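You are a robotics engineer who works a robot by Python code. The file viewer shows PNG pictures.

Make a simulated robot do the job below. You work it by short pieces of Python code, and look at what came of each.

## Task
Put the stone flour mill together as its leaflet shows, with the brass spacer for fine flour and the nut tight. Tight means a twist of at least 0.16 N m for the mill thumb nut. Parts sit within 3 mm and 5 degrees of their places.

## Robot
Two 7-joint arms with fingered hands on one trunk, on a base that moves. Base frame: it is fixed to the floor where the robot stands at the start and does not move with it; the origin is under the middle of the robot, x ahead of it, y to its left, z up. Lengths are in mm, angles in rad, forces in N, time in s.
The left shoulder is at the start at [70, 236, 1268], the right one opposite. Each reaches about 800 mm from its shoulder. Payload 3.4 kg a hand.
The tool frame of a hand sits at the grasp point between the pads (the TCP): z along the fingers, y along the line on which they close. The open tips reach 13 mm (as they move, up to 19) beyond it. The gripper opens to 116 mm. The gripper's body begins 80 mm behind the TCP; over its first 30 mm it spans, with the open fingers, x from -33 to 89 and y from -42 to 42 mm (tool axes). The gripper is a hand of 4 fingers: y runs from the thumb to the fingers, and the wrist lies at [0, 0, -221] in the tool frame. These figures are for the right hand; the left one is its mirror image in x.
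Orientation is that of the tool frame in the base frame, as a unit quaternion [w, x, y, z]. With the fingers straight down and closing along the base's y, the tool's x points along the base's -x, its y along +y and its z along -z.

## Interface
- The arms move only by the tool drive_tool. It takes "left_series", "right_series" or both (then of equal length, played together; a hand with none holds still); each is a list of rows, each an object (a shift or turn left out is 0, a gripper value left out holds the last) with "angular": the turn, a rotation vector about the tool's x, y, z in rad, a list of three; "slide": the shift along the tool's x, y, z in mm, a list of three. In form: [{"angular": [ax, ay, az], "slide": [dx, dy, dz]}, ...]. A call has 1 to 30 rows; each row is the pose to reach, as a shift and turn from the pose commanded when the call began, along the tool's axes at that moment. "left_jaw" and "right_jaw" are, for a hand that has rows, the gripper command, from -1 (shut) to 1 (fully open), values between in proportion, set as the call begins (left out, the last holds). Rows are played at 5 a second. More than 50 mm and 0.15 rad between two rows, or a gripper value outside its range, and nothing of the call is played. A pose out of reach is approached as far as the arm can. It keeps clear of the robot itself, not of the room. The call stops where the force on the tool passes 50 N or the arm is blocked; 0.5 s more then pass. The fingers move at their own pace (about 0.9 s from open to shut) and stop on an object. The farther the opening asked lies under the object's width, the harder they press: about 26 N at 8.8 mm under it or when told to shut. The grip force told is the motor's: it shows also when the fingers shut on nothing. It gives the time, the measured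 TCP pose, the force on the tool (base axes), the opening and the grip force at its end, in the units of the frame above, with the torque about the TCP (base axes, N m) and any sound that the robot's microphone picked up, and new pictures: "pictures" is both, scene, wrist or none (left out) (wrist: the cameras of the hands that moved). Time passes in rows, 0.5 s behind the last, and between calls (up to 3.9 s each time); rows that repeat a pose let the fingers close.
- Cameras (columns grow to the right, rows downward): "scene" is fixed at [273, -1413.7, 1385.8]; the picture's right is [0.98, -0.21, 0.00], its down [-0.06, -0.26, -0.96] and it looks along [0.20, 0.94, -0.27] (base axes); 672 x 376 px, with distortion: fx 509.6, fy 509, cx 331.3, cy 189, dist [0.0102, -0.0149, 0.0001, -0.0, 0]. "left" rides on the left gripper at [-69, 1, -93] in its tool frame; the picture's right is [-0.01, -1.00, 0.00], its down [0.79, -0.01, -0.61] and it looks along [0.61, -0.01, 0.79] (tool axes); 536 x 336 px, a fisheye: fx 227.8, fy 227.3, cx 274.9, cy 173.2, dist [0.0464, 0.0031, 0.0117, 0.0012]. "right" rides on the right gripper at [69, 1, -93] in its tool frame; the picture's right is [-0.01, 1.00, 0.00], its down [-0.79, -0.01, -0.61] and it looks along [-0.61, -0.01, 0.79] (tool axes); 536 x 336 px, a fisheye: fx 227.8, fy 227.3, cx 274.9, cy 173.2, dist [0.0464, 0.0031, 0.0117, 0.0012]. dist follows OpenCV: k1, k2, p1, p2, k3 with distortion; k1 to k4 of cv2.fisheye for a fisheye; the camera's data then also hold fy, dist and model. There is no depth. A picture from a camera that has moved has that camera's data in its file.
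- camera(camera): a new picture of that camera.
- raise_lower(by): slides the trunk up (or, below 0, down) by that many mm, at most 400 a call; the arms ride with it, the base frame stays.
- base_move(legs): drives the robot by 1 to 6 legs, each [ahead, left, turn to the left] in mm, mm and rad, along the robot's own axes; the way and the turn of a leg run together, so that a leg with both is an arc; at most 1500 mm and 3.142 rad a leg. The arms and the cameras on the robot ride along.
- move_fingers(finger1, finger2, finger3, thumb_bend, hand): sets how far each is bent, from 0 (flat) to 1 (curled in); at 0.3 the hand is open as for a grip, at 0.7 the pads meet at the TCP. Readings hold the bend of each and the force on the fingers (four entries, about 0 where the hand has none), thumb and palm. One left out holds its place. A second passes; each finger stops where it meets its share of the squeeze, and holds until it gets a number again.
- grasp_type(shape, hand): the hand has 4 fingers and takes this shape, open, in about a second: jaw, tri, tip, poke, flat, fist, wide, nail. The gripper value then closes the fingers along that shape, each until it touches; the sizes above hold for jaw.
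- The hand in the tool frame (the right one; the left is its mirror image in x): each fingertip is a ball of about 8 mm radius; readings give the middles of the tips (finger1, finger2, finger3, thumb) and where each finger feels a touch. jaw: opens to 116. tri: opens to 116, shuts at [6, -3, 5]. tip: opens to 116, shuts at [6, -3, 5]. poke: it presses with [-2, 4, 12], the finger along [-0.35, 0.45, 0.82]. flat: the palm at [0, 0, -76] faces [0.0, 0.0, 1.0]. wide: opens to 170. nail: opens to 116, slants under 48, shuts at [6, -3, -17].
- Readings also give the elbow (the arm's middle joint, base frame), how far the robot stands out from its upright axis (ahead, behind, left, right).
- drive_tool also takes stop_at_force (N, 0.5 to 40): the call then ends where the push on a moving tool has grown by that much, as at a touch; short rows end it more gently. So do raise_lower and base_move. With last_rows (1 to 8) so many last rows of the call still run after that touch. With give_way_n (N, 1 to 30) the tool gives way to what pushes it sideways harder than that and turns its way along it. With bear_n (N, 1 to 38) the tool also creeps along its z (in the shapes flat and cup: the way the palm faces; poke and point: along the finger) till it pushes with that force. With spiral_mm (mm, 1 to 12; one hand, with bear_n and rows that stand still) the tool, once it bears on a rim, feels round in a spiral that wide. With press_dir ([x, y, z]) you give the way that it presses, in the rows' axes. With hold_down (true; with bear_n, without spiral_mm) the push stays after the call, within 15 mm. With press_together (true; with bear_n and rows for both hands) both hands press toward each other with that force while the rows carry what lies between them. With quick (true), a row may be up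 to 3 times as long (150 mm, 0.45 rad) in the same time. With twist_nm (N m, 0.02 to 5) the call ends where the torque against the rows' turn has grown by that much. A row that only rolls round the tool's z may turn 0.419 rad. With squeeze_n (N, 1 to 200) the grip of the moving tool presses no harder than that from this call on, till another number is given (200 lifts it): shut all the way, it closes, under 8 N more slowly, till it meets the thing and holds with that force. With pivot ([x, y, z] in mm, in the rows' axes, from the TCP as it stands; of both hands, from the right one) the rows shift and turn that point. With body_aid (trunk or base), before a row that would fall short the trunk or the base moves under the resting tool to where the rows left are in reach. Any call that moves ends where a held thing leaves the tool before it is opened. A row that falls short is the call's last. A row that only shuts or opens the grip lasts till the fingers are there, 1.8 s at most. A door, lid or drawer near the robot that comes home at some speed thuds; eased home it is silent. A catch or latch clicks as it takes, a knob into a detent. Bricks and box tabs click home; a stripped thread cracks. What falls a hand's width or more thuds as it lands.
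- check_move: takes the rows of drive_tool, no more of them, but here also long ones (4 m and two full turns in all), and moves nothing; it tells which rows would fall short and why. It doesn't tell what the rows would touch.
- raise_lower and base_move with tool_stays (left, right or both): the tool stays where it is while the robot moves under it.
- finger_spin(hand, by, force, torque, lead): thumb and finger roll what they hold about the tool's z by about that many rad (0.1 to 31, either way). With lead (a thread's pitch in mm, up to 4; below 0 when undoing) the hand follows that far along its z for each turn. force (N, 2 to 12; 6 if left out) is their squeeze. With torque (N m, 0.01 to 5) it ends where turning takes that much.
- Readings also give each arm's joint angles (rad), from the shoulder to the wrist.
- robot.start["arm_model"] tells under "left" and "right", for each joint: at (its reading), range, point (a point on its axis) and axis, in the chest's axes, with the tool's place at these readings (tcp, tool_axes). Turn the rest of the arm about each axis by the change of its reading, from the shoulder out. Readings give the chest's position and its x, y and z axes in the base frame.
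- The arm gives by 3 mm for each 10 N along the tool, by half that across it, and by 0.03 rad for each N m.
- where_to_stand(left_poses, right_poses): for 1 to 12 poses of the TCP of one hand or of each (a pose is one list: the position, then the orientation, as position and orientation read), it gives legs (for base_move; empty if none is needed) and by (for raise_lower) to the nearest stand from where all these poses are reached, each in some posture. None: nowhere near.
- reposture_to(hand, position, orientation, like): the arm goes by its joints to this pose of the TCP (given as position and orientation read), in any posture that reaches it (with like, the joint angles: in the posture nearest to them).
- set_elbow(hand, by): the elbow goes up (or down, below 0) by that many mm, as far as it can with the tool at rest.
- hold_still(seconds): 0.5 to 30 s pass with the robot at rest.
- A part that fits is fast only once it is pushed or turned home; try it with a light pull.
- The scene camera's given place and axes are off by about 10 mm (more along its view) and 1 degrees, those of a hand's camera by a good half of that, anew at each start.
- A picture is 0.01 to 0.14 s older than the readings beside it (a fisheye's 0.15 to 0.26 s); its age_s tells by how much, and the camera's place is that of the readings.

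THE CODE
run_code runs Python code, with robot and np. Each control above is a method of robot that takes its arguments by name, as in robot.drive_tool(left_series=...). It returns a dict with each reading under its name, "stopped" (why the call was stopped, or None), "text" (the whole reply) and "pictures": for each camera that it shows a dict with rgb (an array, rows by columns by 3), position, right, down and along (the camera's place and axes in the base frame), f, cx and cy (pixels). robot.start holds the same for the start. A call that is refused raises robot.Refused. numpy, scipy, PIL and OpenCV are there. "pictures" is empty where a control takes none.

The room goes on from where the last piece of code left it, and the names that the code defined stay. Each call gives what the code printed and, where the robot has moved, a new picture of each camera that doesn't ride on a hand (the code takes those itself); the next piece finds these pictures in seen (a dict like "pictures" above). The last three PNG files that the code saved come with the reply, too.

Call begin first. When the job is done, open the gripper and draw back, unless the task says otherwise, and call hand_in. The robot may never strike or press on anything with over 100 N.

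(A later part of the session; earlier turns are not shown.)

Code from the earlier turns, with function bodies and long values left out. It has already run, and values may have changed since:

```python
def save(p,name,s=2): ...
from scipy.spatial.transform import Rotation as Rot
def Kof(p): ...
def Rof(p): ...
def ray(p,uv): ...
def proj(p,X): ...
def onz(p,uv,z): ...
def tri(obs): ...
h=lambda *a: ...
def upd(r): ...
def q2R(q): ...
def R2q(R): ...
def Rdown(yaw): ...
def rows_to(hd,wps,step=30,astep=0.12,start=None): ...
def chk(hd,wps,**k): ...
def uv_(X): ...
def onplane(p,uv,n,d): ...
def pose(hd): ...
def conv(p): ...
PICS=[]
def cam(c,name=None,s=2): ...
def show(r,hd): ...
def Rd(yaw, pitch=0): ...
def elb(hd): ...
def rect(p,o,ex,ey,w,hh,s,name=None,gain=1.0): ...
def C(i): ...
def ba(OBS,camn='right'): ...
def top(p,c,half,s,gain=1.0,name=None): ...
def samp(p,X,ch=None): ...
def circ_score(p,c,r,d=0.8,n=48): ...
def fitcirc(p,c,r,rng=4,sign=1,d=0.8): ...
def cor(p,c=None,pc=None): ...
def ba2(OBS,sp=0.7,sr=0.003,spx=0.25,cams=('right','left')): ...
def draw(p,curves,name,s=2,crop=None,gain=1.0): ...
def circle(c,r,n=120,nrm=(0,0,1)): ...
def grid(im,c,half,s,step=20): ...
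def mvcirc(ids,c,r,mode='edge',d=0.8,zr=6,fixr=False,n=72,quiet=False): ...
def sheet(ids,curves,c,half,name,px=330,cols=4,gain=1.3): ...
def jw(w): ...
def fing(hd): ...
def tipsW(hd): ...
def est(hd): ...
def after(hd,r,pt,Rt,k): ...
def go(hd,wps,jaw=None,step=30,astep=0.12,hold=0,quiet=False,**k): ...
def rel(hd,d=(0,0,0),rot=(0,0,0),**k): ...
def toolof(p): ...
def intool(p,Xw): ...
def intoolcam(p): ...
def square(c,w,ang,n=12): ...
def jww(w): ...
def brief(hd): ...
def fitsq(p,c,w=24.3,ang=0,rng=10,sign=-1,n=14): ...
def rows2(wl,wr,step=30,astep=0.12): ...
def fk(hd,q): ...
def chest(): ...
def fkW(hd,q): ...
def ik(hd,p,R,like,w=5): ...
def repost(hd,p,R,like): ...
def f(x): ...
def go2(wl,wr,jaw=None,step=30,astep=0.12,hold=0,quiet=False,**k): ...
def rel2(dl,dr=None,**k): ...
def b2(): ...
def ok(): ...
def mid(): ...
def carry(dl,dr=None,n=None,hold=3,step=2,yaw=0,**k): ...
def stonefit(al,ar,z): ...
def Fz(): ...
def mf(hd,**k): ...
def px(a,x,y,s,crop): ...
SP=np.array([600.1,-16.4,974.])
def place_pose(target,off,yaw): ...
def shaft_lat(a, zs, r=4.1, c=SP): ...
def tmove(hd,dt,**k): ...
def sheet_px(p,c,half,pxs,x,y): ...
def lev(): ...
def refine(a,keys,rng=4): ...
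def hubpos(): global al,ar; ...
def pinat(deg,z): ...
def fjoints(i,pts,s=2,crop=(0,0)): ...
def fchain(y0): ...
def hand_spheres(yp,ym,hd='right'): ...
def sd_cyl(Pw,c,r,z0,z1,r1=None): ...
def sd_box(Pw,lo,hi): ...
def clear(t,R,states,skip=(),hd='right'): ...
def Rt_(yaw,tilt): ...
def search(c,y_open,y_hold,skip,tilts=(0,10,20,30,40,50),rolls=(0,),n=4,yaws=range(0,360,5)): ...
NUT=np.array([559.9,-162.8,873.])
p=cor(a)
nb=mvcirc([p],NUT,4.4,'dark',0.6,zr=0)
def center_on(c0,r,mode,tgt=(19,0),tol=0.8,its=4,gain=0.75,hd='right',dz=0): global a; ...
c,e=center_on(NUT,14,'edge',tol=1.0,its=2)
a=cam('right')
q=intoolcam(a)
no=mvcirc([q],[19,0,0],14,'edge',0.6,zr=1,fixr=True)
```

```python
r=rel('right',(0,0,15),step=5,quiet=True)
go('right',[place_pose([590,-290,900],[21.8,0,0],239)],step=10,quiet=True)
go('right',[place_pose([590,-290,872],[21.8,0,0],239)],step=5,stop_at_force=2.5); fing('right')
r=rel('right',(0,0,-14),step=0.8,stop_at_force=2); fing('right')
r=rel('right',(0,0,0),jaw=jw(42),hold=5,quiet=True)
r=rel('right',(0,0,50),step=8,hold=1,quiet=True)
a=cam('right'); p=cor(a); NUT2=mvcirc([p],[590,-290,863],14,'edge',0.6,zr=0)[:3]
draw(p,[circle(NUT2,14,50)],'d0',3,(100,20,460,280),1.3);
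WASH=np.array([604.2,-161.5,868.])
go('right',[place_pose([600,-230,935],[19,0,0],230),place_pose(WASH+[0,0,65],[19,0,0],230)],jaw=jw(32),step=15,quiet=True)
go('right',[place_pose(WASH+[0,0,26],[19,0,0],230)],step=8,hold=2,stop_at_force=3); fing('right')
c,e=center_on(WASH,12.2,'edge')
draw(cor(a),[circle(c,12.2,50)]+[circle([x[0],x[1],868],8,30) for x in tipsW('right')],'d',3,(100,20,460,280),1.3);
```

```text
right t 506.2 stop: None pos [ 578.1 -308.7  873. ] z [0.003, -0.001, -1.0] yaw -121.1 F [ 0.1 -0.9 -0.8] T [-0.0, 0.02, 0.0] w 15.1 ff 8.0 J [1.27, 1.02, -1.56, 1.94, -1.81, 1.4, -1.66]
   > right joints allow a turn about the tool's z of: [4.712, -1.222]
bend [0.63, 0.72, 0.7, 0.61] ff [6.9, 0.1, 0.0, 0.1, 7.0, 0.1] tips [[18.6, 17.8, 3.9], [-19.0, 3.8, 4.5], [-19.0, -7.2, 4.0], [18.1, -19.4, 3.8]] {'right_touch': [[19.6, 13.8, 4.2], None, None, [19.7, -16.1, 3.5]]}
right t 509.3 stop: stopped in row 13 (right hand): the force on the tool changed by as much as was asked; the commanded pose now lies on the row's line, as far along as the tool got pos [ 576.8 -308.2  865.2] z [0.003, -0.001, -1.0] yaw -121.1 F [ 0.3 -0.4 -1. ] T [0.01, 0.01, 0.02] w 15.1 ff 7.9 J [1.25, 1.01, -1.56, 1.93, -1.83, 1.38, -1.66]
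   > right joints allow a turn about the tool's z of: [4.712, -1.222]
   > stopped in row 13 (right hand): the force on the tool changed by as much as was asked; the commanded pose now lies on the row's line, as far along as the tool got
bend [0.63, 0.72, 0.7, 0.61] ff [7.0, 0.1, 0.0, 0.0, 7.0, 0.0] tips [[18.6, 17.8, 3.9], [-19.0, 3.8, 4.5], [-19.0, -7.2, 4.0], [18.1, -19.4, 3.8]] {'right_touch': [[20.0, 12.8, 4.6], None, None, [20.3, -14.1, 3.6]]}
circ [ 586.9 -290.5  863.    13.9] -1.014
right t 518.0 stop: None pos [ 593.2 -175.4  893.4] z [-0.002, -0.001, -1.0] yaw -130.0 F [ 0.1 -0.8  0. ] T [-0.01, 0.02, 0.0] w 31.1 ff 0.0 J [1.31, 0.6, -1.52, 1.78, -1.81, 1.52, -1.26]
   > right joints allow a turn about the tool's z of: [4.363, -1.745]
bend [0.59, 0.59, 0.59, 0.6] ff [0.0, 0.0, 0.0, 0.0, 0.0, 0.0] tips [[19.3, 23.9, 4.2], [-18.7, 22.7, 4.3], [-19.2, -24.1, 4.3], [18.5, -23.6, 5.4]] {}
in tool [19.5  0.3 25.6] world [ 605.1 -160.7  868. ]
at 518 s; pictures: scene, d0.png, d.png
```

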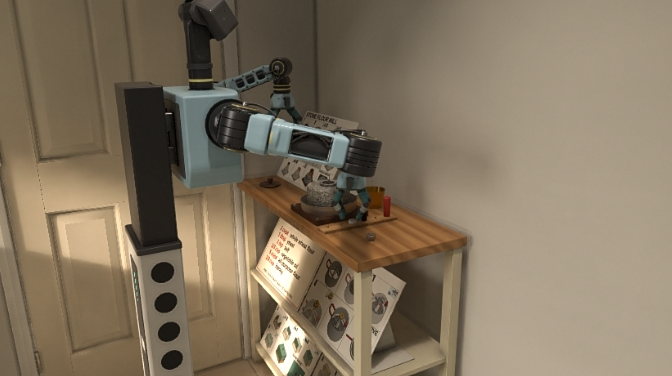

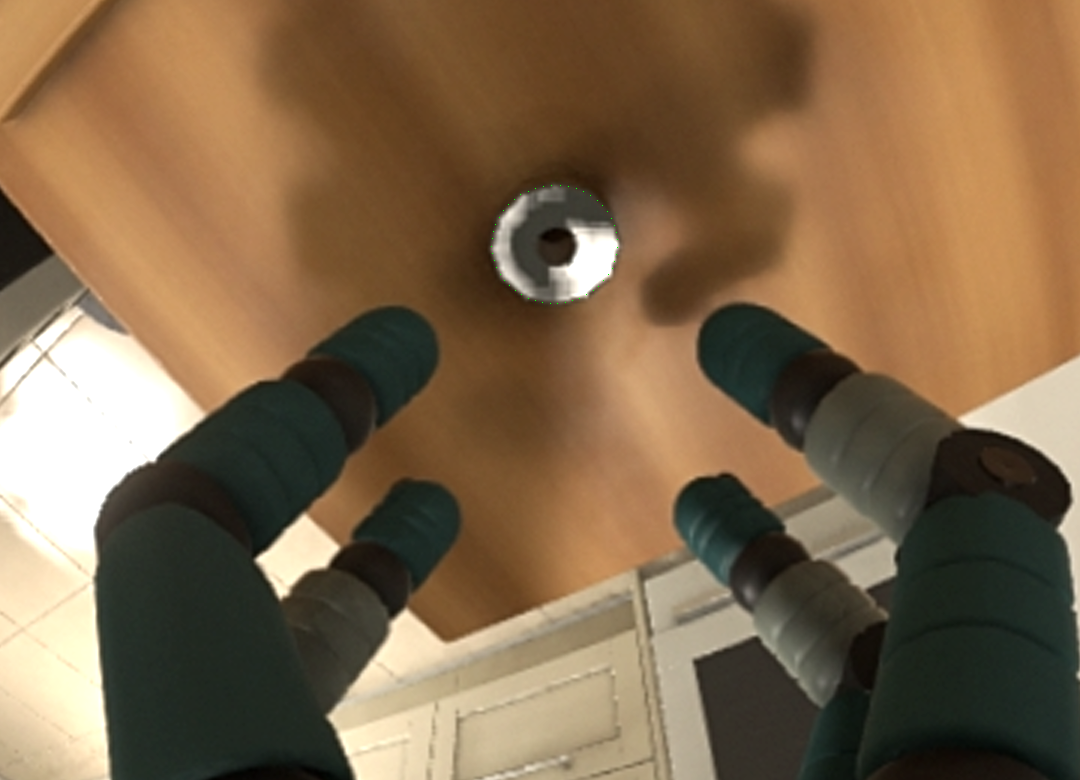

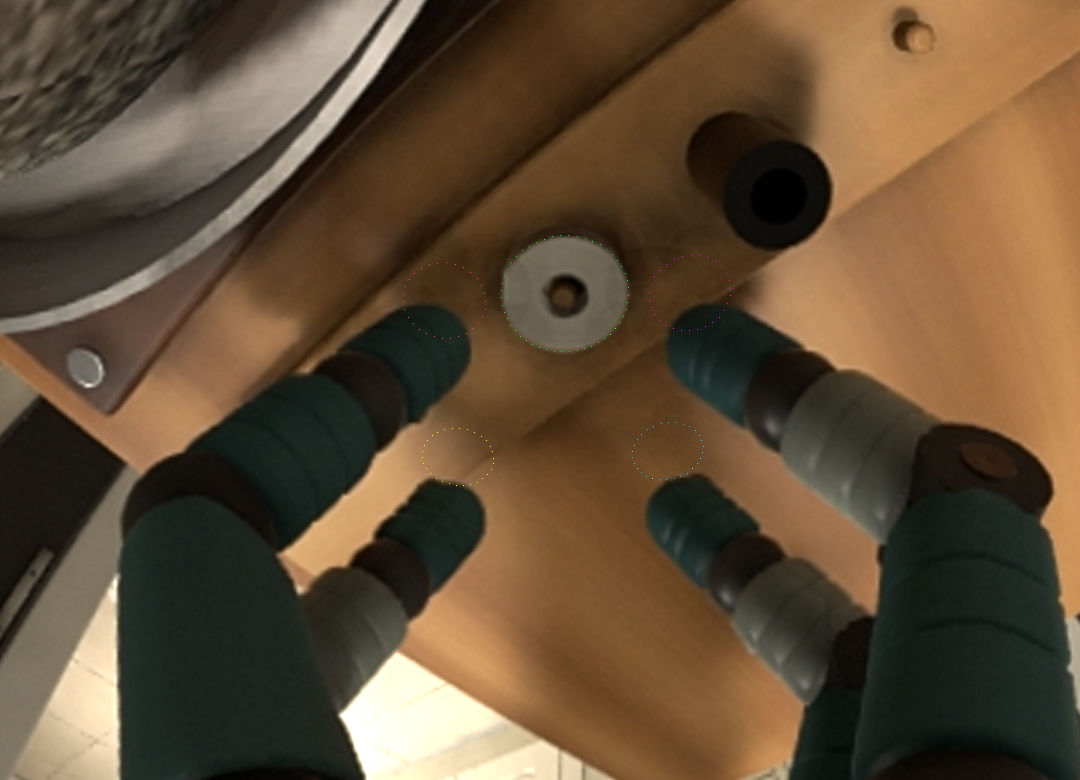

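```python
r=rel('right',(0,0,-14),step=3,stop_at_force=3,hold=1)
c,e=center_on(WASH,12.2,'edge',tol=1.0,its=2)
r=rel('right',(0,0,-11),step=1,stop_at_force=2.5); fing('right')
r=rel('right',(0,0,0),hold=4,bear_n=4); fing('right')
a=cam('right'); p=cor(a); c=mvcirc([p],WASH,12.2,'edge',0.6,zr=1,fixr=True); print(intool(a,c[:3]))
draw(p,[circle(c[:3],12.2,50)],'d',5,(200,80,380,220),1.5);
```

```text
right t 519.6 stop: None pos [ 593.6 -176.4  876.9] z [-0.002, -0.001, -1.0] yaw -130.0 F [-1.  -0.1  0.4] T [0.01, -0.02, -0.01] w 31.1 ff 0.1 J [1.28, 0.6, -1.54, 1.76, -1.83, 1.48, -1.27]
   > right joints allow a turn about the tool's z of: [4.363, -1.745]
in tool [19.3 -0.  10.8] world [ 604.1 -161.8  868. ]
right t 522.1 stop: stopped in row 10 (right hand): the force on the tool changed by as much as was asked; the commanded pose now lies on the row's line, as far along as the tool got pos [ 593.7 -176.   873.4] z [0.0, 0.0, -1.0] yaw -130.0 F [-0.2 -0.4  3.6] T [0.11, -0.01, 0.04] w 31.5 ff 0.0 J [1.27, 0.59, -1.55, 1.75, -1.84, 1.48, -1.27]
   > right joints allow a turn about the tool's z of: [4.538, -1.745]
   > stopped in row 10 (right hand): the force on the tool changed by as much as was asked; the commanded pose now lies on the row's line, as far along as the tool got
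bend [0.59, 0.59, 0.59, 0.59] ff [0.7, 0.0, 0.0, 0.0, 2.4, 0.1] tips [[19.3, 24.6, 4.3], [-18.7, 22.7, 4.3], [-19.2, -24.1, 4.3], [18.5, -23.6, 5.4]] {'right_touch': [[18.8, 26.1, 14.0], None, None, [19.2, -26.5, 14.5]]}
right t 523.5 stop: None pos [ 593.5 -175.9  873.2] z [0.002, 0.001, -1.0] yaw -130.0 F [-0.4  1.4  1.8] T [-0.02, -0.11, 0.01] w 33.6 ff 0.1 J [1.27, 0.59, -1.55, 1.75, -1.84, 1.48, -1.27]
   > right joints allow a turn about the tool's z of: [4.538, -1.745]
bend [0.59, 0.59, 0.59, 0.58] ff [2.9, 0.0, 0.0, 0.0, 0.0, 0.1] tips [[19.3, 24.6, 4.3], [-18.7, 22.7, 4.3], [-19.2, -24.1, 4.3], [19.2, -23.7, 3.8]] {'right_touch': [[17.8, 25.5, 14.7], None, None, None]}
circ [ 603.9 -161.6  868.1   12.2] -0.982
[18.5 -0.4  5.4]
at 523 s; pictures: scene, d.png
```

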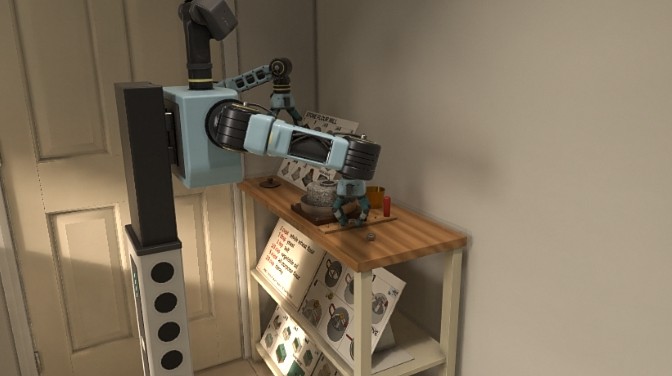

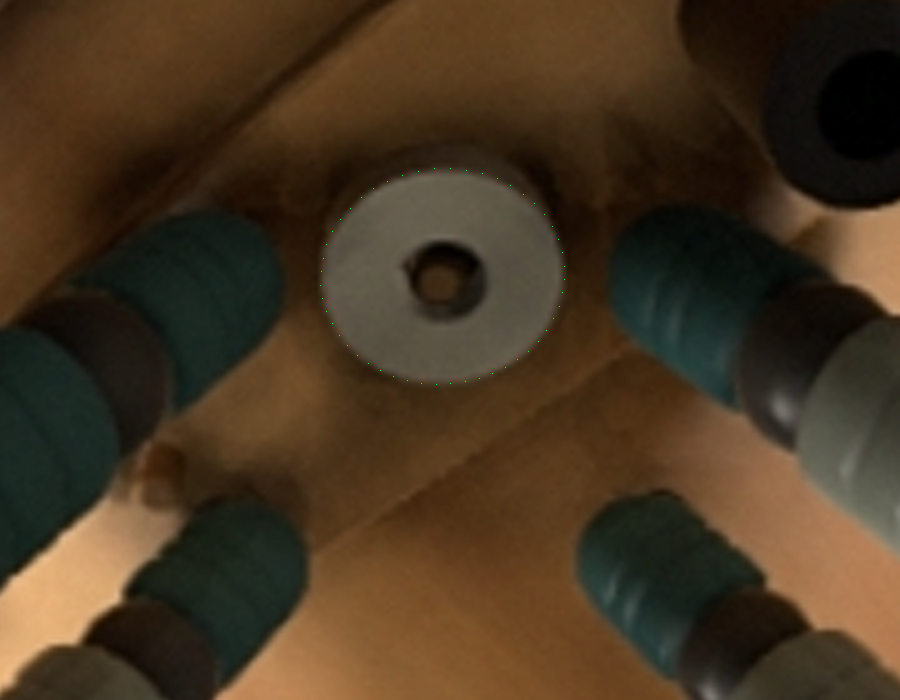

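```python
r=rel('right',(0,0,0),jaw=-1,squeeze_n=5,hold=9,bear_n=3); fing('right')
r=rel('right',(0,0,6),step=1,hold=2); fing('right')
a=cam('right'); p=cor(a); c=mvcirc([p],WASH+[0,0,2],12.2,'edge',0.6,zr=2,fixr=True); print(intool(a,c[:3]))
draw(p,[circle(c[:3],12.2,50)],'d',5,(200,80,380,220),1.5);
```

```text
right t 526.0 stop: None pos [ 593.4 -176.1  873.8] z [-0.002, -0.001, -1.0] yaw -130.0 F [-0.2  0.2  1.5] T [0.04, -0.05, 0.01] w 13.2 ff 5.2 J [1.27, 0.59, -1.55, 1.75, -1.84, 1.48, -1.27]
   > right joints allow a turn about the tool's z of: [4.538, -1.745]
bend [0.63, 0.72, 0.7, 0.63] ff [3.9, 0.1, 0.1, 0.1, 4.0, 0.1] tips [[18.7, 18.0, 4.2], [-18.8, 3.5, 3.9], [-19.2, -7.9, 4.0], [19.1, -17.3, 4.1]] {'right_touch': [[19.3, 11.6, 5.9], None, None, [18.4, -12.3, 6.0]]}
right t 527.6 stop: None pos [ 592.9 -174.8  878.7] z [-0.002, -0.001, -1.0] yaw -130.0 F [-0.4 -0.5 -0.5] T [0.06, -0.02, 0.01] w 13.1 ff 4.9 J [1.28, 0.6, -1.54, 1.76, -1.83, 1.48, -1.27]
   > right joints allow a turn about the tool's z of: [4.538, -1.745]
bend [0.63, 0.72, 0.7, 0.63] ff [3.1, 0.1, 0.1, 0.0, 3.2, 0.1] tips [[18.7, 18.0, 4.2], [-18.8, 3.5, 3.9], [-19.2, -7.9, 4.0], [19.1, -17.3, 4.1]] {'right_touch': [[19.3, 11.1, 5.9], None, None, [18.3, -11.0, 7.2]]}
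circ [ 605.8 -162.9  872.5   12.2] -0.764
[18.3  0.8  6.7]
at 528 s; pictures: scene, d.png
```

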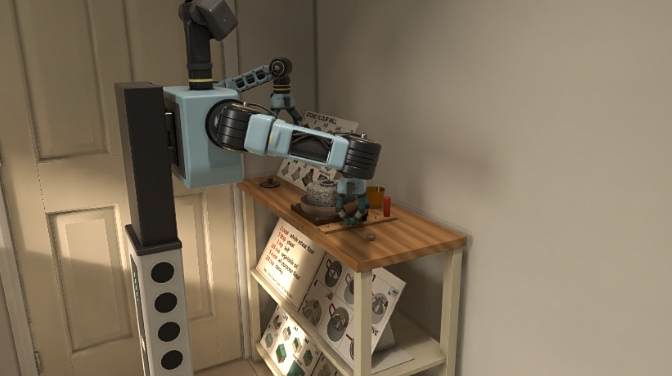

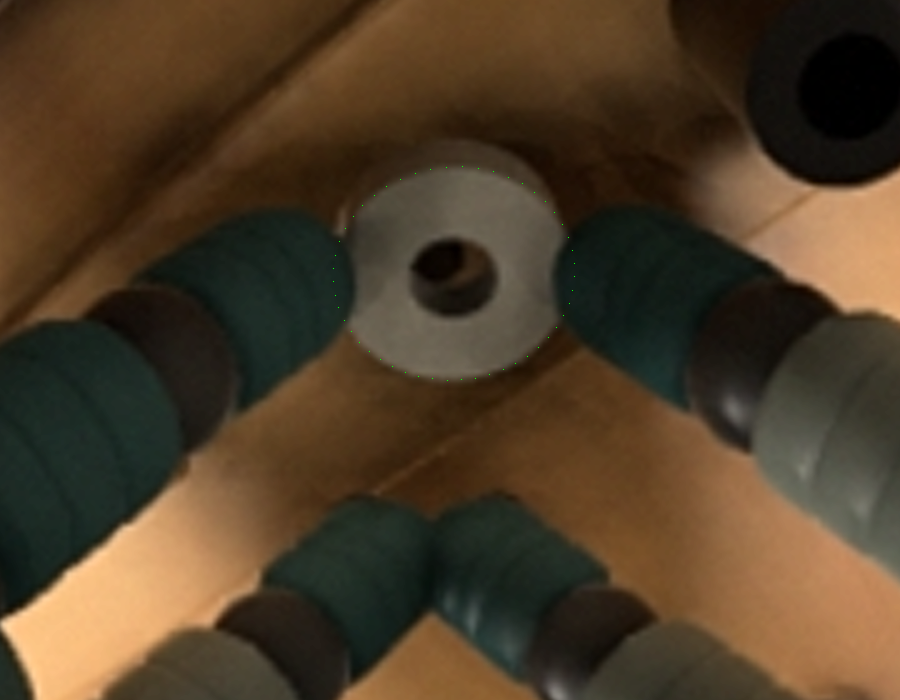

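```python
def wash_in_hand():
    global a
    a=cam('right'); q=intoolcam(a); c=mvcirc([q],[18.5,-0.8,-6.5],12.2,'edge',0.6,zr=0,fixr=True); b=mvcirc([q],c[:3],4.4,'dark',0.6,zr=0); return c,q
c,q=wash_in_hand()
r=upd(robot.hold_still(seconds=12)); fing('right')
c,q=wash_in_hand()
draw(q,[circle(c[:3],12.2,50)],'d',5,(200,80,380,220),1.5);
```

```text
circ [18.3 -0.8 -6.5 12.2] -0.766
circ [18.3 -0.7 -6.5  4.3] -0.93
bend [0.63, 0.72, 0.7, 0.63] ff [3.1, 0.1, 0.0, 0.1, 3.0, 0.1] tips [[18.7, 18.0, 4.2], [-18.8, 3.5, 3.9], [-19.2, -7.9, 4.0], [19.1, -17.3, 4.1]] {'right_touch': [[19.0, 11.9, 7.6], None, None, [17.6, -10.9, 6.9]]}
circ [18.3 -0.8 -6.5 12.2] -0.772
circ [18.3 -0.7 -6.5  4.3] -0.941
at 540 s; pictures: scene, d.png
```

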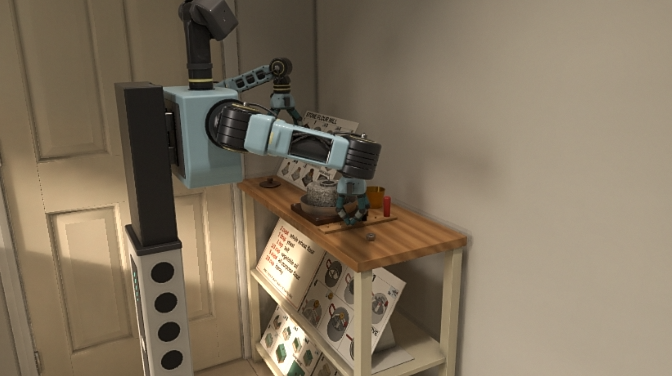

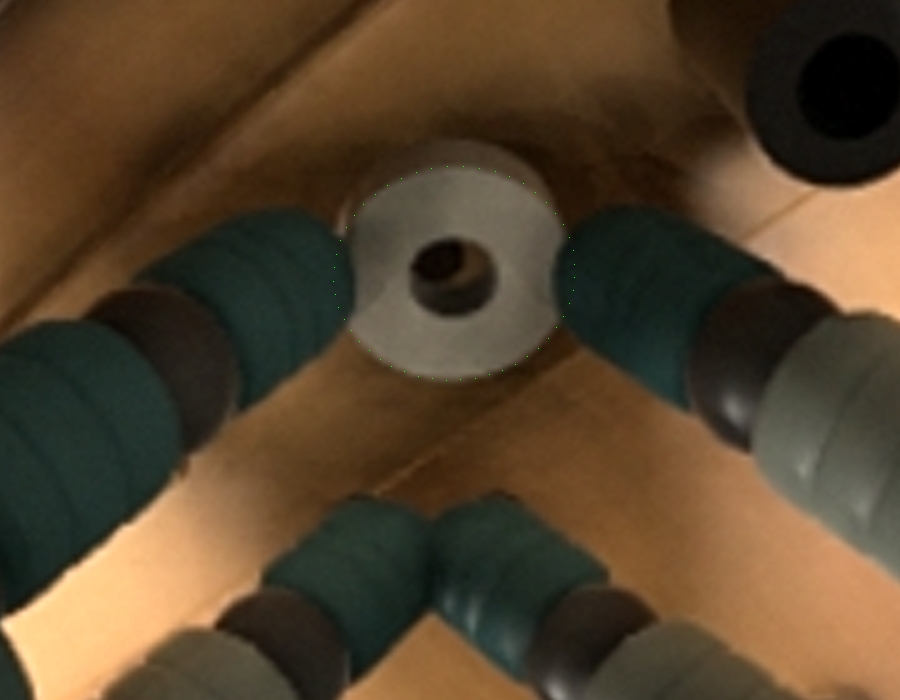

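```python
r=rel('right',(0,0,10),step=2,quiet=True)
r=rel('right',(0,0,125),step=8,quiet=True); fing('right')
offw=np.array([18.3,0.8,14.7])
go('right',[place_pose(SP+[0,0,28],offw,200)],step=8,astep=0.05,hold=2); fing('right')
def see_tip():
    global a
    a=cam('right'); p=cor(a); eye=mvcirc([p],[600.1,-16.4,954.6],20.5,'dark',0.8,zr=0,fixr=True)
    e=intool(a,[eye[0],eye[1],974]); print('spindle in tool (from eye)',e); return p,eye,e
p,eye,e=see_tip(); t,R=toolof(a)
draw(p,[circle(eye[:3],20.5,60),circle([eye[0],eye[1],974],3,20),circle(t+R@np.array([18.3,.8,6.5]),12.2,40)],'d',5,(190,50,380,220),1.5);
```

```text
bend [0.68, 0.7, 0.7, 0.67] ff [0.0, 0.0, 0.0, 0.0, 0.0, 0.0] tips [[18.7, 11.0, 4.3], [-18.9, 5.2, 6.4], [-18.3, -7.4, 4.5], [18.7, -11.6, 4.3]] {}
right t 549.8 stop: None pos [ 582.9  -22.  1016.7] z [-0.002, -0.0, -1.0] yaw -159.9 F [-0.5  0.6 -0.2] T [-0.0, -0.01, 0.01] w 0.1 ff 4.8 J [1.53, 0.09, -1.4, 1.46, -1.63, 1.72, -0.56]
   > right joints allow a turn about the tool's z of: [3.491, -2.443]
bend [0.71, 0.71, 0.71, 0.71] ff [0.0, 0.1, 0.1, 0.0, 0.0, 0.0] tips [[18.9, 6.3, 4.0], [-18.9, 6.6, 4.7], [-18.7, -5.9, 5.7], [18.8, -5.1, 3.9]] {}
circ [599.5 -16.5 954.6  20.5] -0.743
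spindle in tool (from eye) [18.7  1.6 44. ]
at 550 s; pictures: scene, d.png
```

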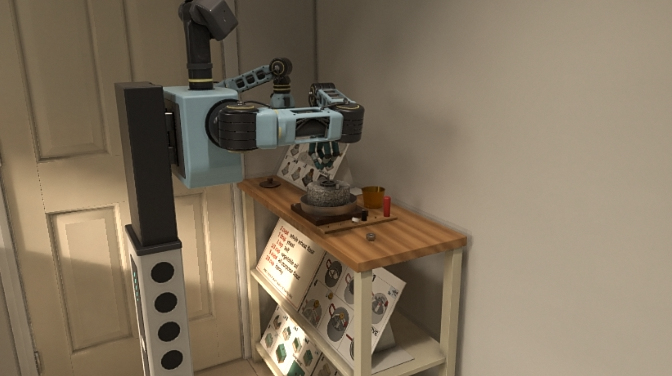

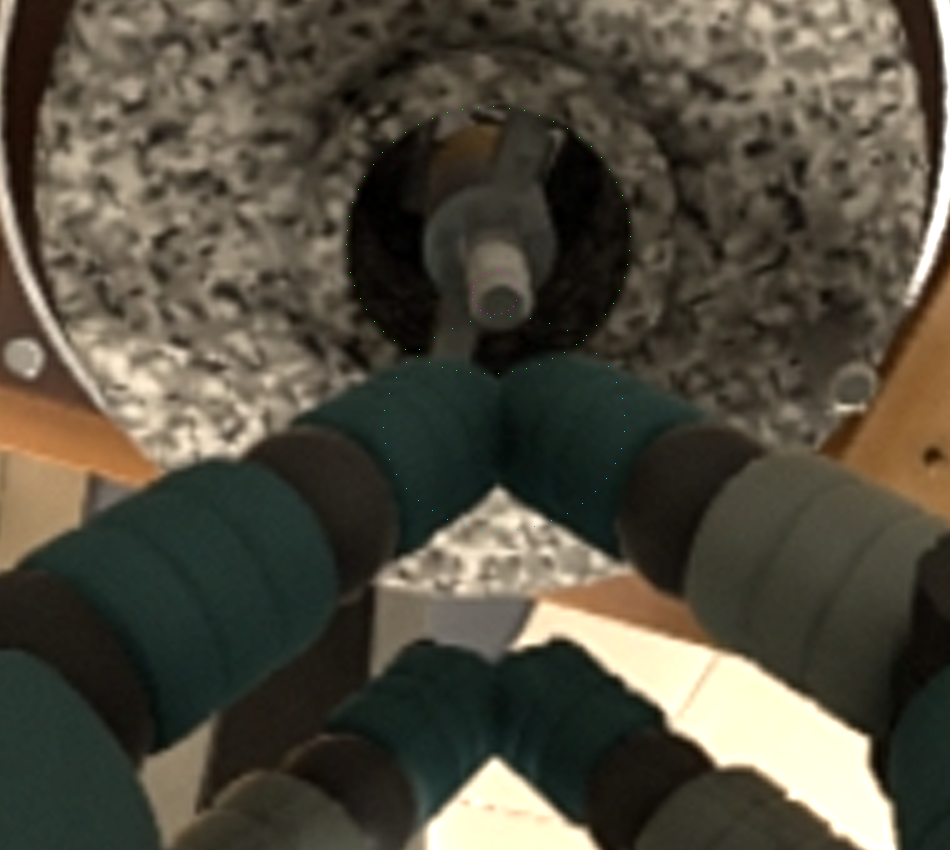

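```python
go('right',[([600,-170,1020],Rd(180)),([600,-180,975],Rd(180))],jaw=jw(70),hold=2)
a=cam('right','d'); p1=cor(a)
go('right',[([600,-200,950],Rd(110))],hold=2)
a=cam('right','d2'); p2=cor(a)
```

```text
right t 551.8 stop: None pos [ 597.6 -177.9  977.9] z [0.002, 0.002, -1.0] yaw 179.9 F [ 0.1  0.2 -1.3] T [-0.01, -0.02, 0.04] w 70.0 ff 0.0 J [1.42, 0.61, -1.4, 1.81, -1.68, 1.67, -0.38]
   > right joints allow a turn about the tool's z of: [3.491, -2.618]
pic 123 right [ 666.  -179.5 1071.3]
right t 554.5 stop: None pos [ 601.5 -202.1  949.5] z [0.0, 0.0, -1.0] yaw 110.0 F [ 0.3 -0.7 -0.3] T [0.01, -0.01, -0.01] w 70.0 ff 0.1 J [1.33, 0.67, -1.38, 1.82, -1.75, 1.65, 0.78]
   > right joints allow a turn about the tool's z of: [2.269, -3.665]
pic 124 right [ 623.9 -265.9 1043.7]
at 555 s; pictures: scene, d.png, d2.png
```

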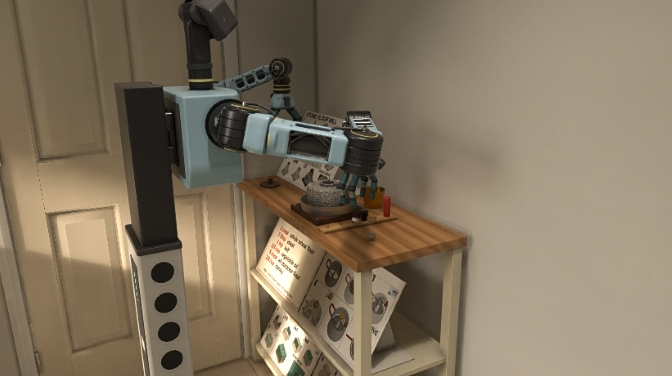

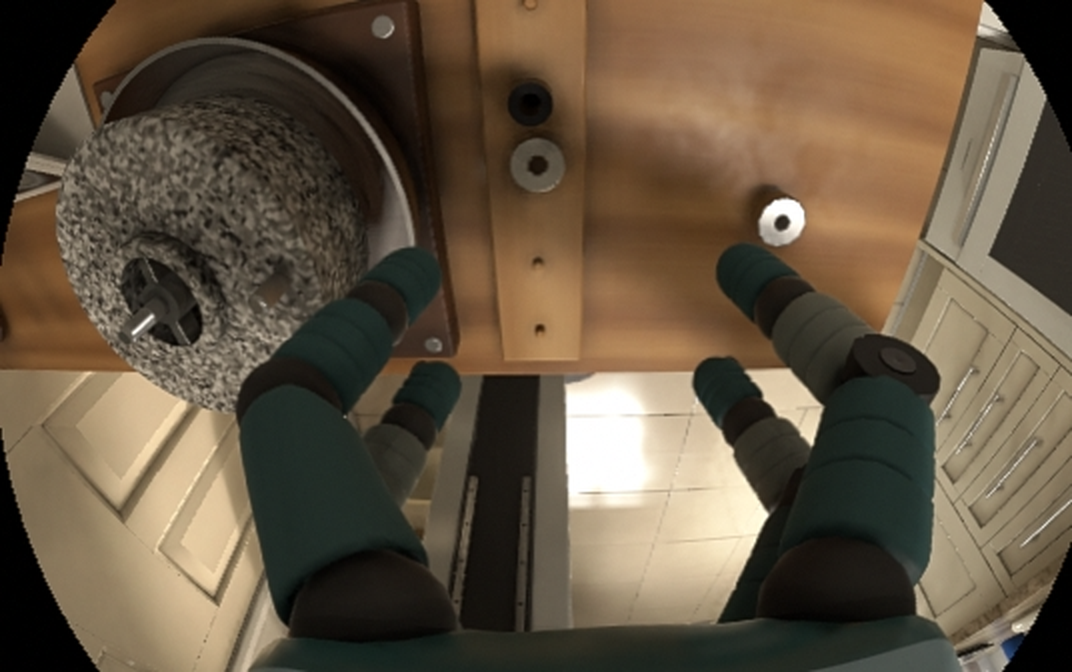

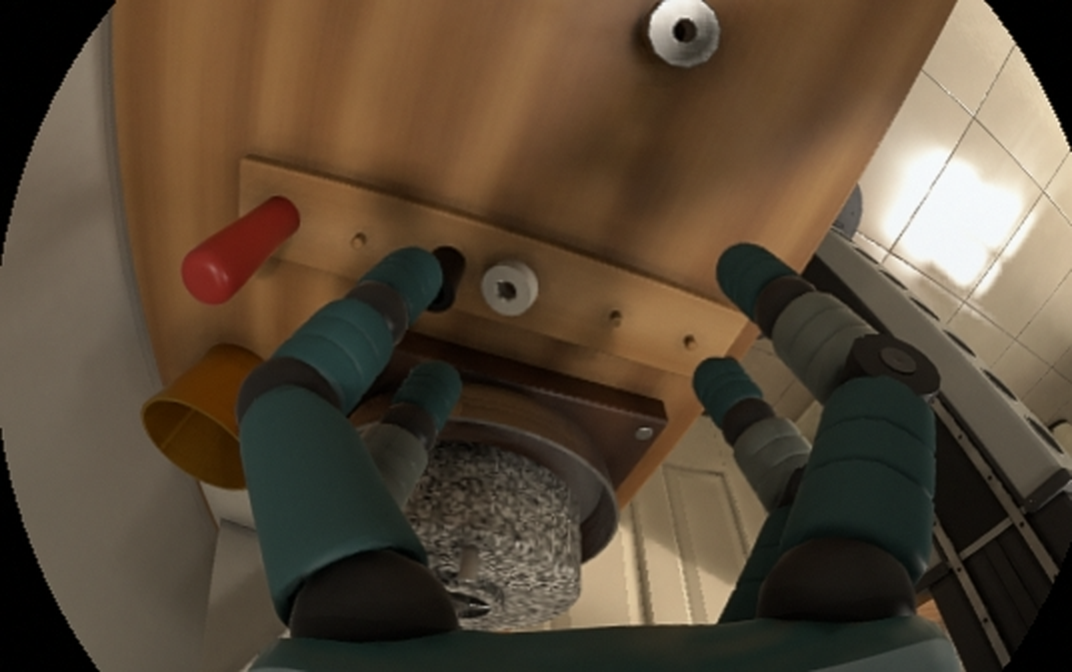

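```python
V=[PICS[123],PICS[124]]
go('right',[place_pose([612,-163,930],[19,0,0],95)],jaw=jw(80),hold=2); V.append(cam('right'))
go('right',[place_pose([612,-185,935],[19,0,0],95)],hold=2); V.append(cam('right'))
go('right',[place_pose([612,-185,985],[19,0,0],140),place_pose([612,-185,985],[19,0,0],225),place_pose([612,-170,945],[19,0,0],235)],jaw=jw(40),hold=2); V.append(cam('right'))
go('right',[place_pose([560,-190,925],[19,0,0],250)],hold=2); V.append(cam('right'))
ps=[cor(v) for v in V]; print([v['id'] for v in V])
sheet(ps,[circle([604.2,-162,868],3,20),circle([604.2,-162,859.5],3,20)],[613,-163,868],35,'s1',480,3,1.5);
```

```text
right t 556.0 stop: None pos [ 611.1 -142.4  928.9] z [0.002, 0.001, -1.0] yaw 95.0 F [-0.2  0.3  0. ] T [0.03, 0.03, 0.0] w 80.6 ff 0.1 J [1.3, 0.47, -1.4, 1.67, -1.81, 1.63, 1.09]
   > right joints allow a turn about the tool's z of: [1.92, -4.014]
right t 557.0 stop: None pos [ 609.3 -163.9  934.6] z [0.002, 0.001, -1.0] yaw 95.0 F [0.1 0.6 0.8] T [-0.02, -0.04, -0.02] w 80.6 ff 0.0 J [1.3, 0.54, -1.39, 1.72, -1.79, 1.64, 1.06]
   > right joints allow a turn about the tool's z of: [1.92, -4.014]
right t 562.0 stop: None pos [ 601.3 -184.8  945.3] z [-0.003, 0.003, -1.0] yaw -125.0 F [ 0.1 -0.2  0. ] T [0.0, 0.01, 0.01] w 39.5 ff 0.1 J [1.36, 0.63, -1.44, 1.8, -1.73, 1.62, -1.38]
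   > right joints allow a turn about the tool's z of: [4.538, -1.571]
right t 563.1 stop: None pos [ 552.7 -209.2  924.7] z [-0.002, -0.001, -1.0] yaw -110.1 F [-0.5  0.1  0.3] T [-0.0, 0.06, 0.02] w 39.5 ff 0.1 J [1.32, 0.78, -1.48, 2.02, -1.77, 1.57, -1.56]
   > right joints allow a turn about the tool's z of: [4.712, -1.396]
[123, 124, 125, 126, 127, 128]
at 563 s; pictures: scene, s1.png
```

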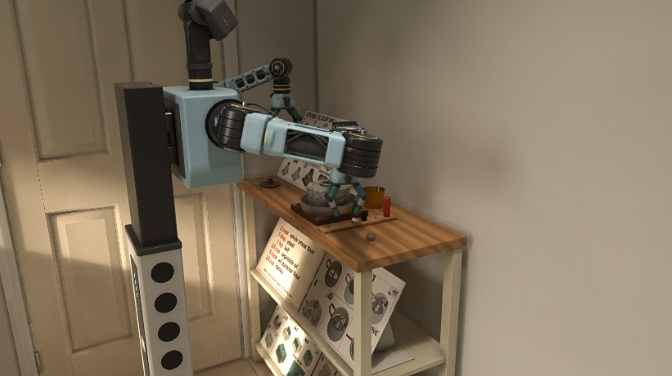

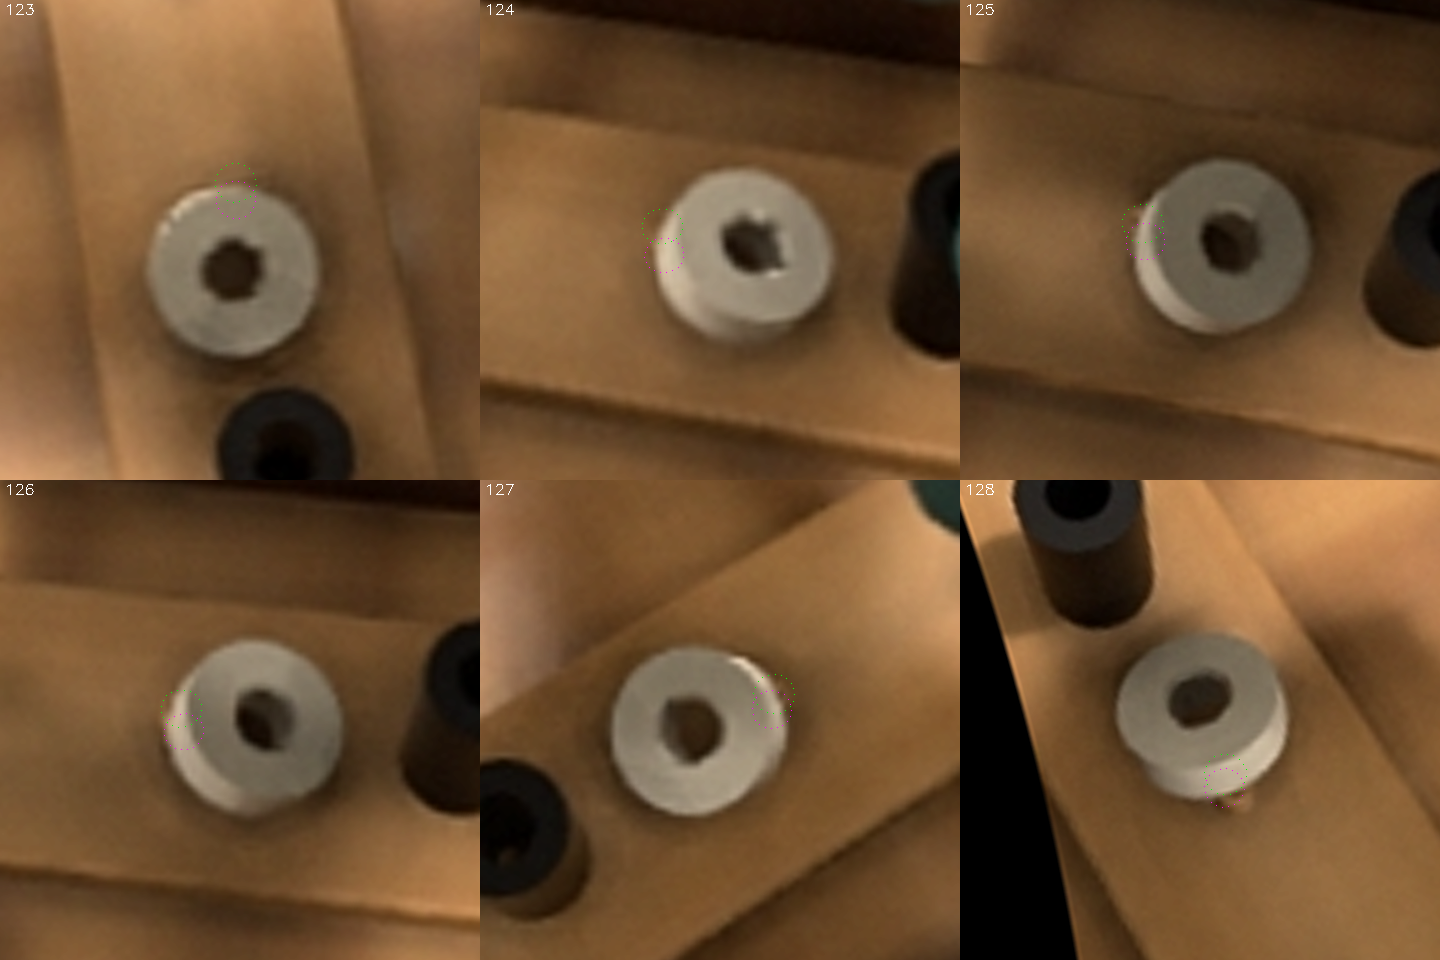

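```python
wc,res_=tri([(p,sheet_px(p,[613,-163,868],35,480,*xy)) for p,xy in zip(ps,[(233,270),(272,245),(272,242),(265,240),(212,248),(239,219)])]); print(wc,res_)
wb=wc-4*np.array([0.34,0,0.94]); print(wb)
search([wb[0],wb[1],869],22.5,18,('wash','nut'),tilts=(0,10,20,30),rolls=(-10,-5,0,5,10),n=8,yaws=range(20,290,5))
for yaw in(195,200,205,210,215,220,225):
    for ro in(-8,0,8):
        R=Rd(yaw)@Rot.from_euler('x',ro,degrees=True).as_matrix(); t=np.array([wb[0],wb[1],869])-R@np.array([19,0,5.])
        print(yaw,ro,np.round(R[:,1],2).tolist(),clear(t,R,[(22.5,22.5),(18,7)],skip=('wash','nut')))
```

```text
[ 617.1 -163.9  869.3] [1.3, 0.8, 1.6, 1.0, 0.2, 2.5]
[ 615.7 -163.9  865.6]
0 [(9.7, 'tray', 19, 215, 0, 10), (9.7, 'tray', -19, 35, 0, -10), (8.9, 'black', 19, 220, 0, 10), (8.9, 'black', -19, 40, 0, -10), (7.9, 'tray', 19, 210, 0, 10), (7.9, 'tray', -19, 30, 0, -10), (7.3, 'tray', 19, 220, 0, 5), (7.3, 'tray', -19, 40, 0, -5)]
10 [(7.4, 'black', 19, 220, 10, 10), (7.4, 'black', -19, 40, 10, -10), (6.4, 'tray', 19, 215, 10, 10), (6.4, 'tray', -19, 35, 10, -10), (5.8, 'tray', 19, 175, 10, 10), (5.2, 'tray', 19, 210, 10, 10), (5.2, 'tray', -19, 30, 10, -10), (4.9, 'black', 19, 225, 10, 10)]
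20 [(8.5, 'tray', 19, 170, 20, 10), (8.2, 'tray', 19, 165, 20, 10), (6.8, 'tray', 19, 160, 20, 10), (6.4, 'tray', 19, 175, 20, 10), (5.7, 'tray', 19, 155, 20, 10), (5.0, 'tray', 19, 150, 20, 10), (4.7, 'tray', 19, 180, 20, 10), (4.0, 'tray', 19, 220, 20, 10)]
30 [(8.2, 'black', 19, 160, 30, 10), (6.7, 'black', 19, 155, 30, 5), (5.7, 'black', 19, 155, 30, 10), (4.6, 'handle', 19, 160, 30, 5), (4.1, 'black', 19, 150, 30, 5), (3.4, 'handle', 19, 165, 30, 10), (3.1, 'black', 19, 150, 30, 10), (3.0, 'tray', 19, 150, 30, 0)]
195 -8 [0.26, -0.96, 0.14] (-12.464851700557205, 'tray')
195 0 [0.26, -0.97, 0.0] (-4.706782105675093, 'tray')
195 8 [0.26, -0.96, -0.14] (2.6850530887385684, 'tray')
200 -8 [0.34, -0.93, 0.14] (-12.068592379518236, 'tray')
200 0 [0.34, -0.94, 0.0] (-3.9846315396915664, 'tray')
200 8 [0.34, -0.93, -0.14] (3.484866467171015, 'tray')
205 -8 [0.42, -0.9, 0.14] (-11.929327229982183, 'tray')
205 0 [0.42, -0.91, 0.0] (-3.217542336836866, 'tray')
205 8 [0.42, -0.9, -0.14] (4.6508442943929325, 'tray')
210 -8 [0.5, -0.86, 0.14] (-9.572980023517951, 'tray')
210 0 [0.5, -0.87, 0.0] (-1.8394624301471687, 'tray')
210 8 [0.5, -0.86, -0.14] (6.186110099427747, 'tray')
215 -8 [0.57, -0.81, 0.14] (-6.363879731920958, 'tray')
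215 0 [0.57, -0.82, 0.0] (0.19953059857902922, 'tray')
215 8 [0.57, -0.81, -0.14] (8.081501379900988, 'tray')
220 -8 [0.64, -0.76, 0.14] (-2.6828619656277546, 'tray')
220 0 [0.64, -0.77, 0.0] (2.845438525983898, 'tray')
220 8 [0.64, -0.76, -0.14] (8.906198482399738, 'black')
225 -8 [0.7, -0.7, 0.14] (1.3715891479931788, 'tray')
225 0 [0.71, -0.71, 0.0] (5.999202545727954, 'tray')
225 8 [0.7, -0.7, -0.14] (6.901961634122646, 'black')
at 563 s; pictures: none, as the robot has not moved
```

```python
go('right',[([620,-225,960],Rd(200))],jaw=1,hold=2,quiet=True); fing('right')
th=np.array([19,-66,5.])
pp=place_pose([615.7,-163.9+26,869.5],th,200); print(pp[0],clear(pp[0],pp[1],[(66,66)],skip=('wash','nut')))
go('right',[place_pose([615.7,-163.9+26,895],th,200)],step=10,hold=2,stop_at_force=3)
a=cam('right'); p=cor(a)
draw(p,[circle(wc,12.2,40,(0.34,0,0.94))]+[circle([x[0],x[1],869],8,30) for x in tipsW('right')],'d',2,None,1.3);
```

```text
bend [0.3, 0.3, 0.3, 0.31] ff [0.0, 0.0, 0.0, 0.1, 0.0, 0.0] tips [[19.2, 64.5, 5.1], [-18.2, 65.7, 5.2], [-18.3, -65.7, 5.1], [18.4, -66.2, 5.5]] {}
[ 620.4 -206.4  874.5] (15.345795529852662, 'tray')
right t 568.3 stop: None pos [ 620.2 -206.5  900.6] z [0.002, -0.002, -1.0] yaw -159.8 F [-0.2 -0.1  0.1] T [-0.02, -0.04, 0.0] w 115.3 ff 0.1 J [1.3, 0.65, -1.48, 1.7, -1.79, 1.53, -0.87]
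   > right joints allow a turn about the tool's z of: [4.189, -2.094]
at 568 s; pictures: scene, d.png
```

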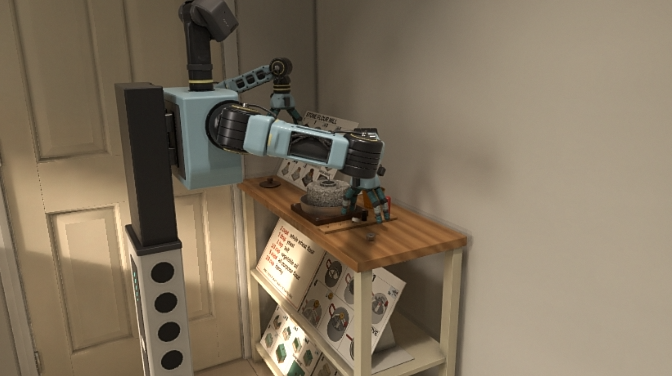

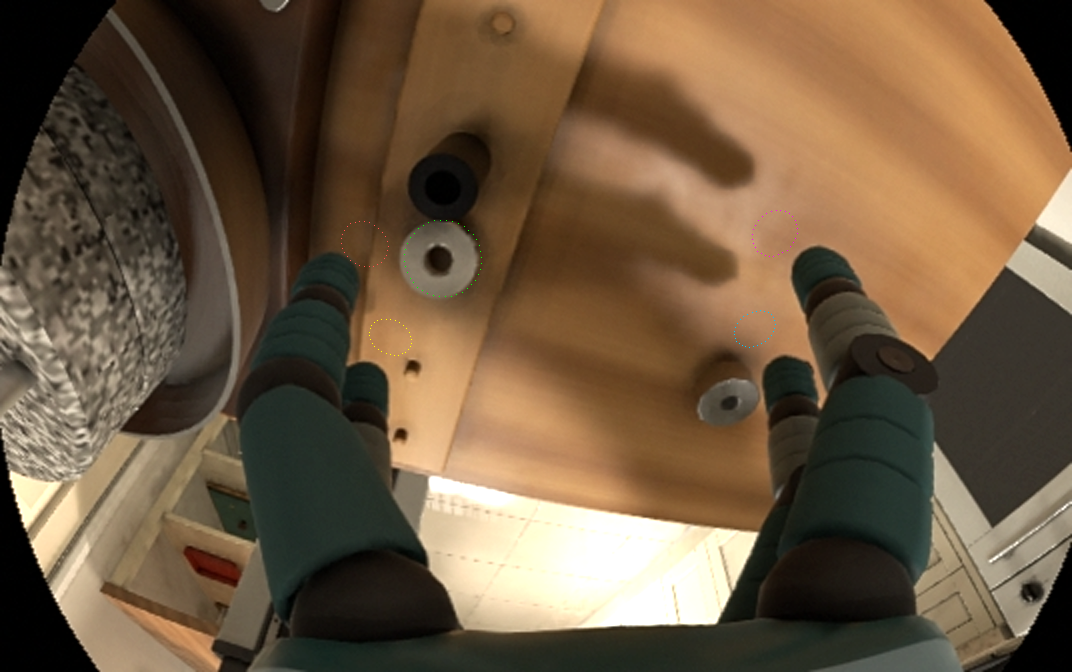

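```python
go('right',[place_pose([617.5,-163.9+26,869.5],th,200)],step=3,hold=1,stop_at_force=2.5)
r=rel('right',(0,-18,0),step=1.5,stop_at_force=4); fing('right')
a=cam('right','d')
```

```text
right t 570.6 stop: None pos [ 622.8 -207.6  876.2] z [0.002, -0.002, -1.0] yaw -159.8 F [0.3 0.1 0.2] T [-0.02, 0.02, 0.01] w 115.3 ff 0.0 J [1.27, 0.63, -1.5, 1.67, -1.83, 1.49, -0.88]
   > right joints allow a turn about the tool's z of: [4.189, -2.094]
right t 573.5 stop: None pos [ 622.3 -226.   873.6] z [0.002, -0.002, -1.0] yaw -159.8 F [-0.1  0.2 -0.3] T [-0.01, 0.01, -0.03] w 115.3 ff 0.1 J [1.26, 0.69, -1.5, 1.69, -1.83, 1.48, -0.91]
   > right joints allow a turn about the tool's z of: [4.014, -2.094]
bend [0.3, 0.3, 0.3, 0.31] ff [0.0, 0.0, 0.0, 0.0, 0.1, 0.1] tips [[19.2, 64.5, 5.1], [-18.2, 65.7, 5.2], [-18.3, -65.7, 5.1], [18.4, -66.2, 5.5]] {}
pic 130 right [ 687.7 -202.4  967.5]
at 574 s; pictures: scene, d.png
```

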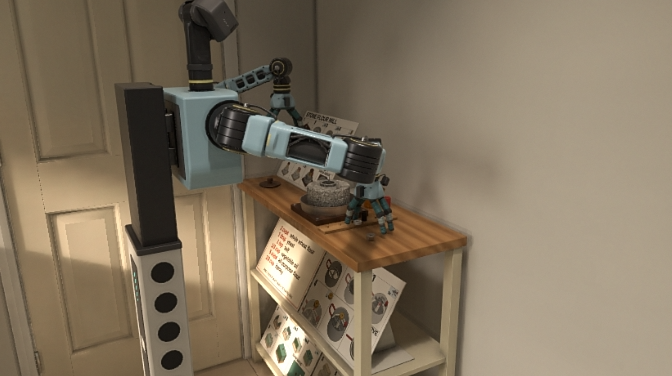

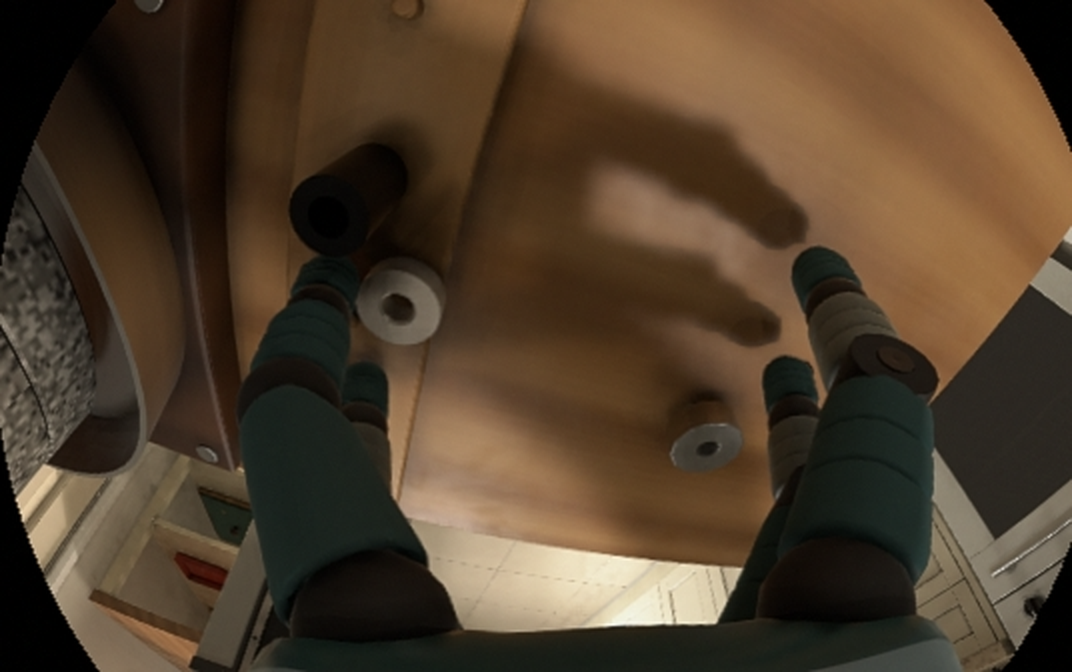

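```python
p=cor(a); w=onz(p,px(a,397,309,2,(0,0)),868); tp=toolof(a)[0]+toolof(a)[1]@th; print(w,tp)
r=rel('right',(w[0]-tp[0],-26,0.5),step=1.5,stop_at_force=4)
a=cam('right','d')
```

```text
[ 614.1 -176.5  868. ] [ 617.9 -157.2  869.1]
right t 577.8 stop: None pos [ 619.1 -250.8  874.6] z [0.0, -0.002, -1.0] yaw -159.8 F [ 1.1 -0.4 -0.4] T [-0.01, -0.03, -0.01] w 115.3 ff 0.0 J [1.26, 0.77, -1.49, 1.73, -1.82, 1.47, -0.95]
   > right joints allow a turn about the tool's z of: [4.014, -2.094]
pic 131 right [ 683.5 -227.9  968.5]
at 578 s; pictures: scene, d.png
```

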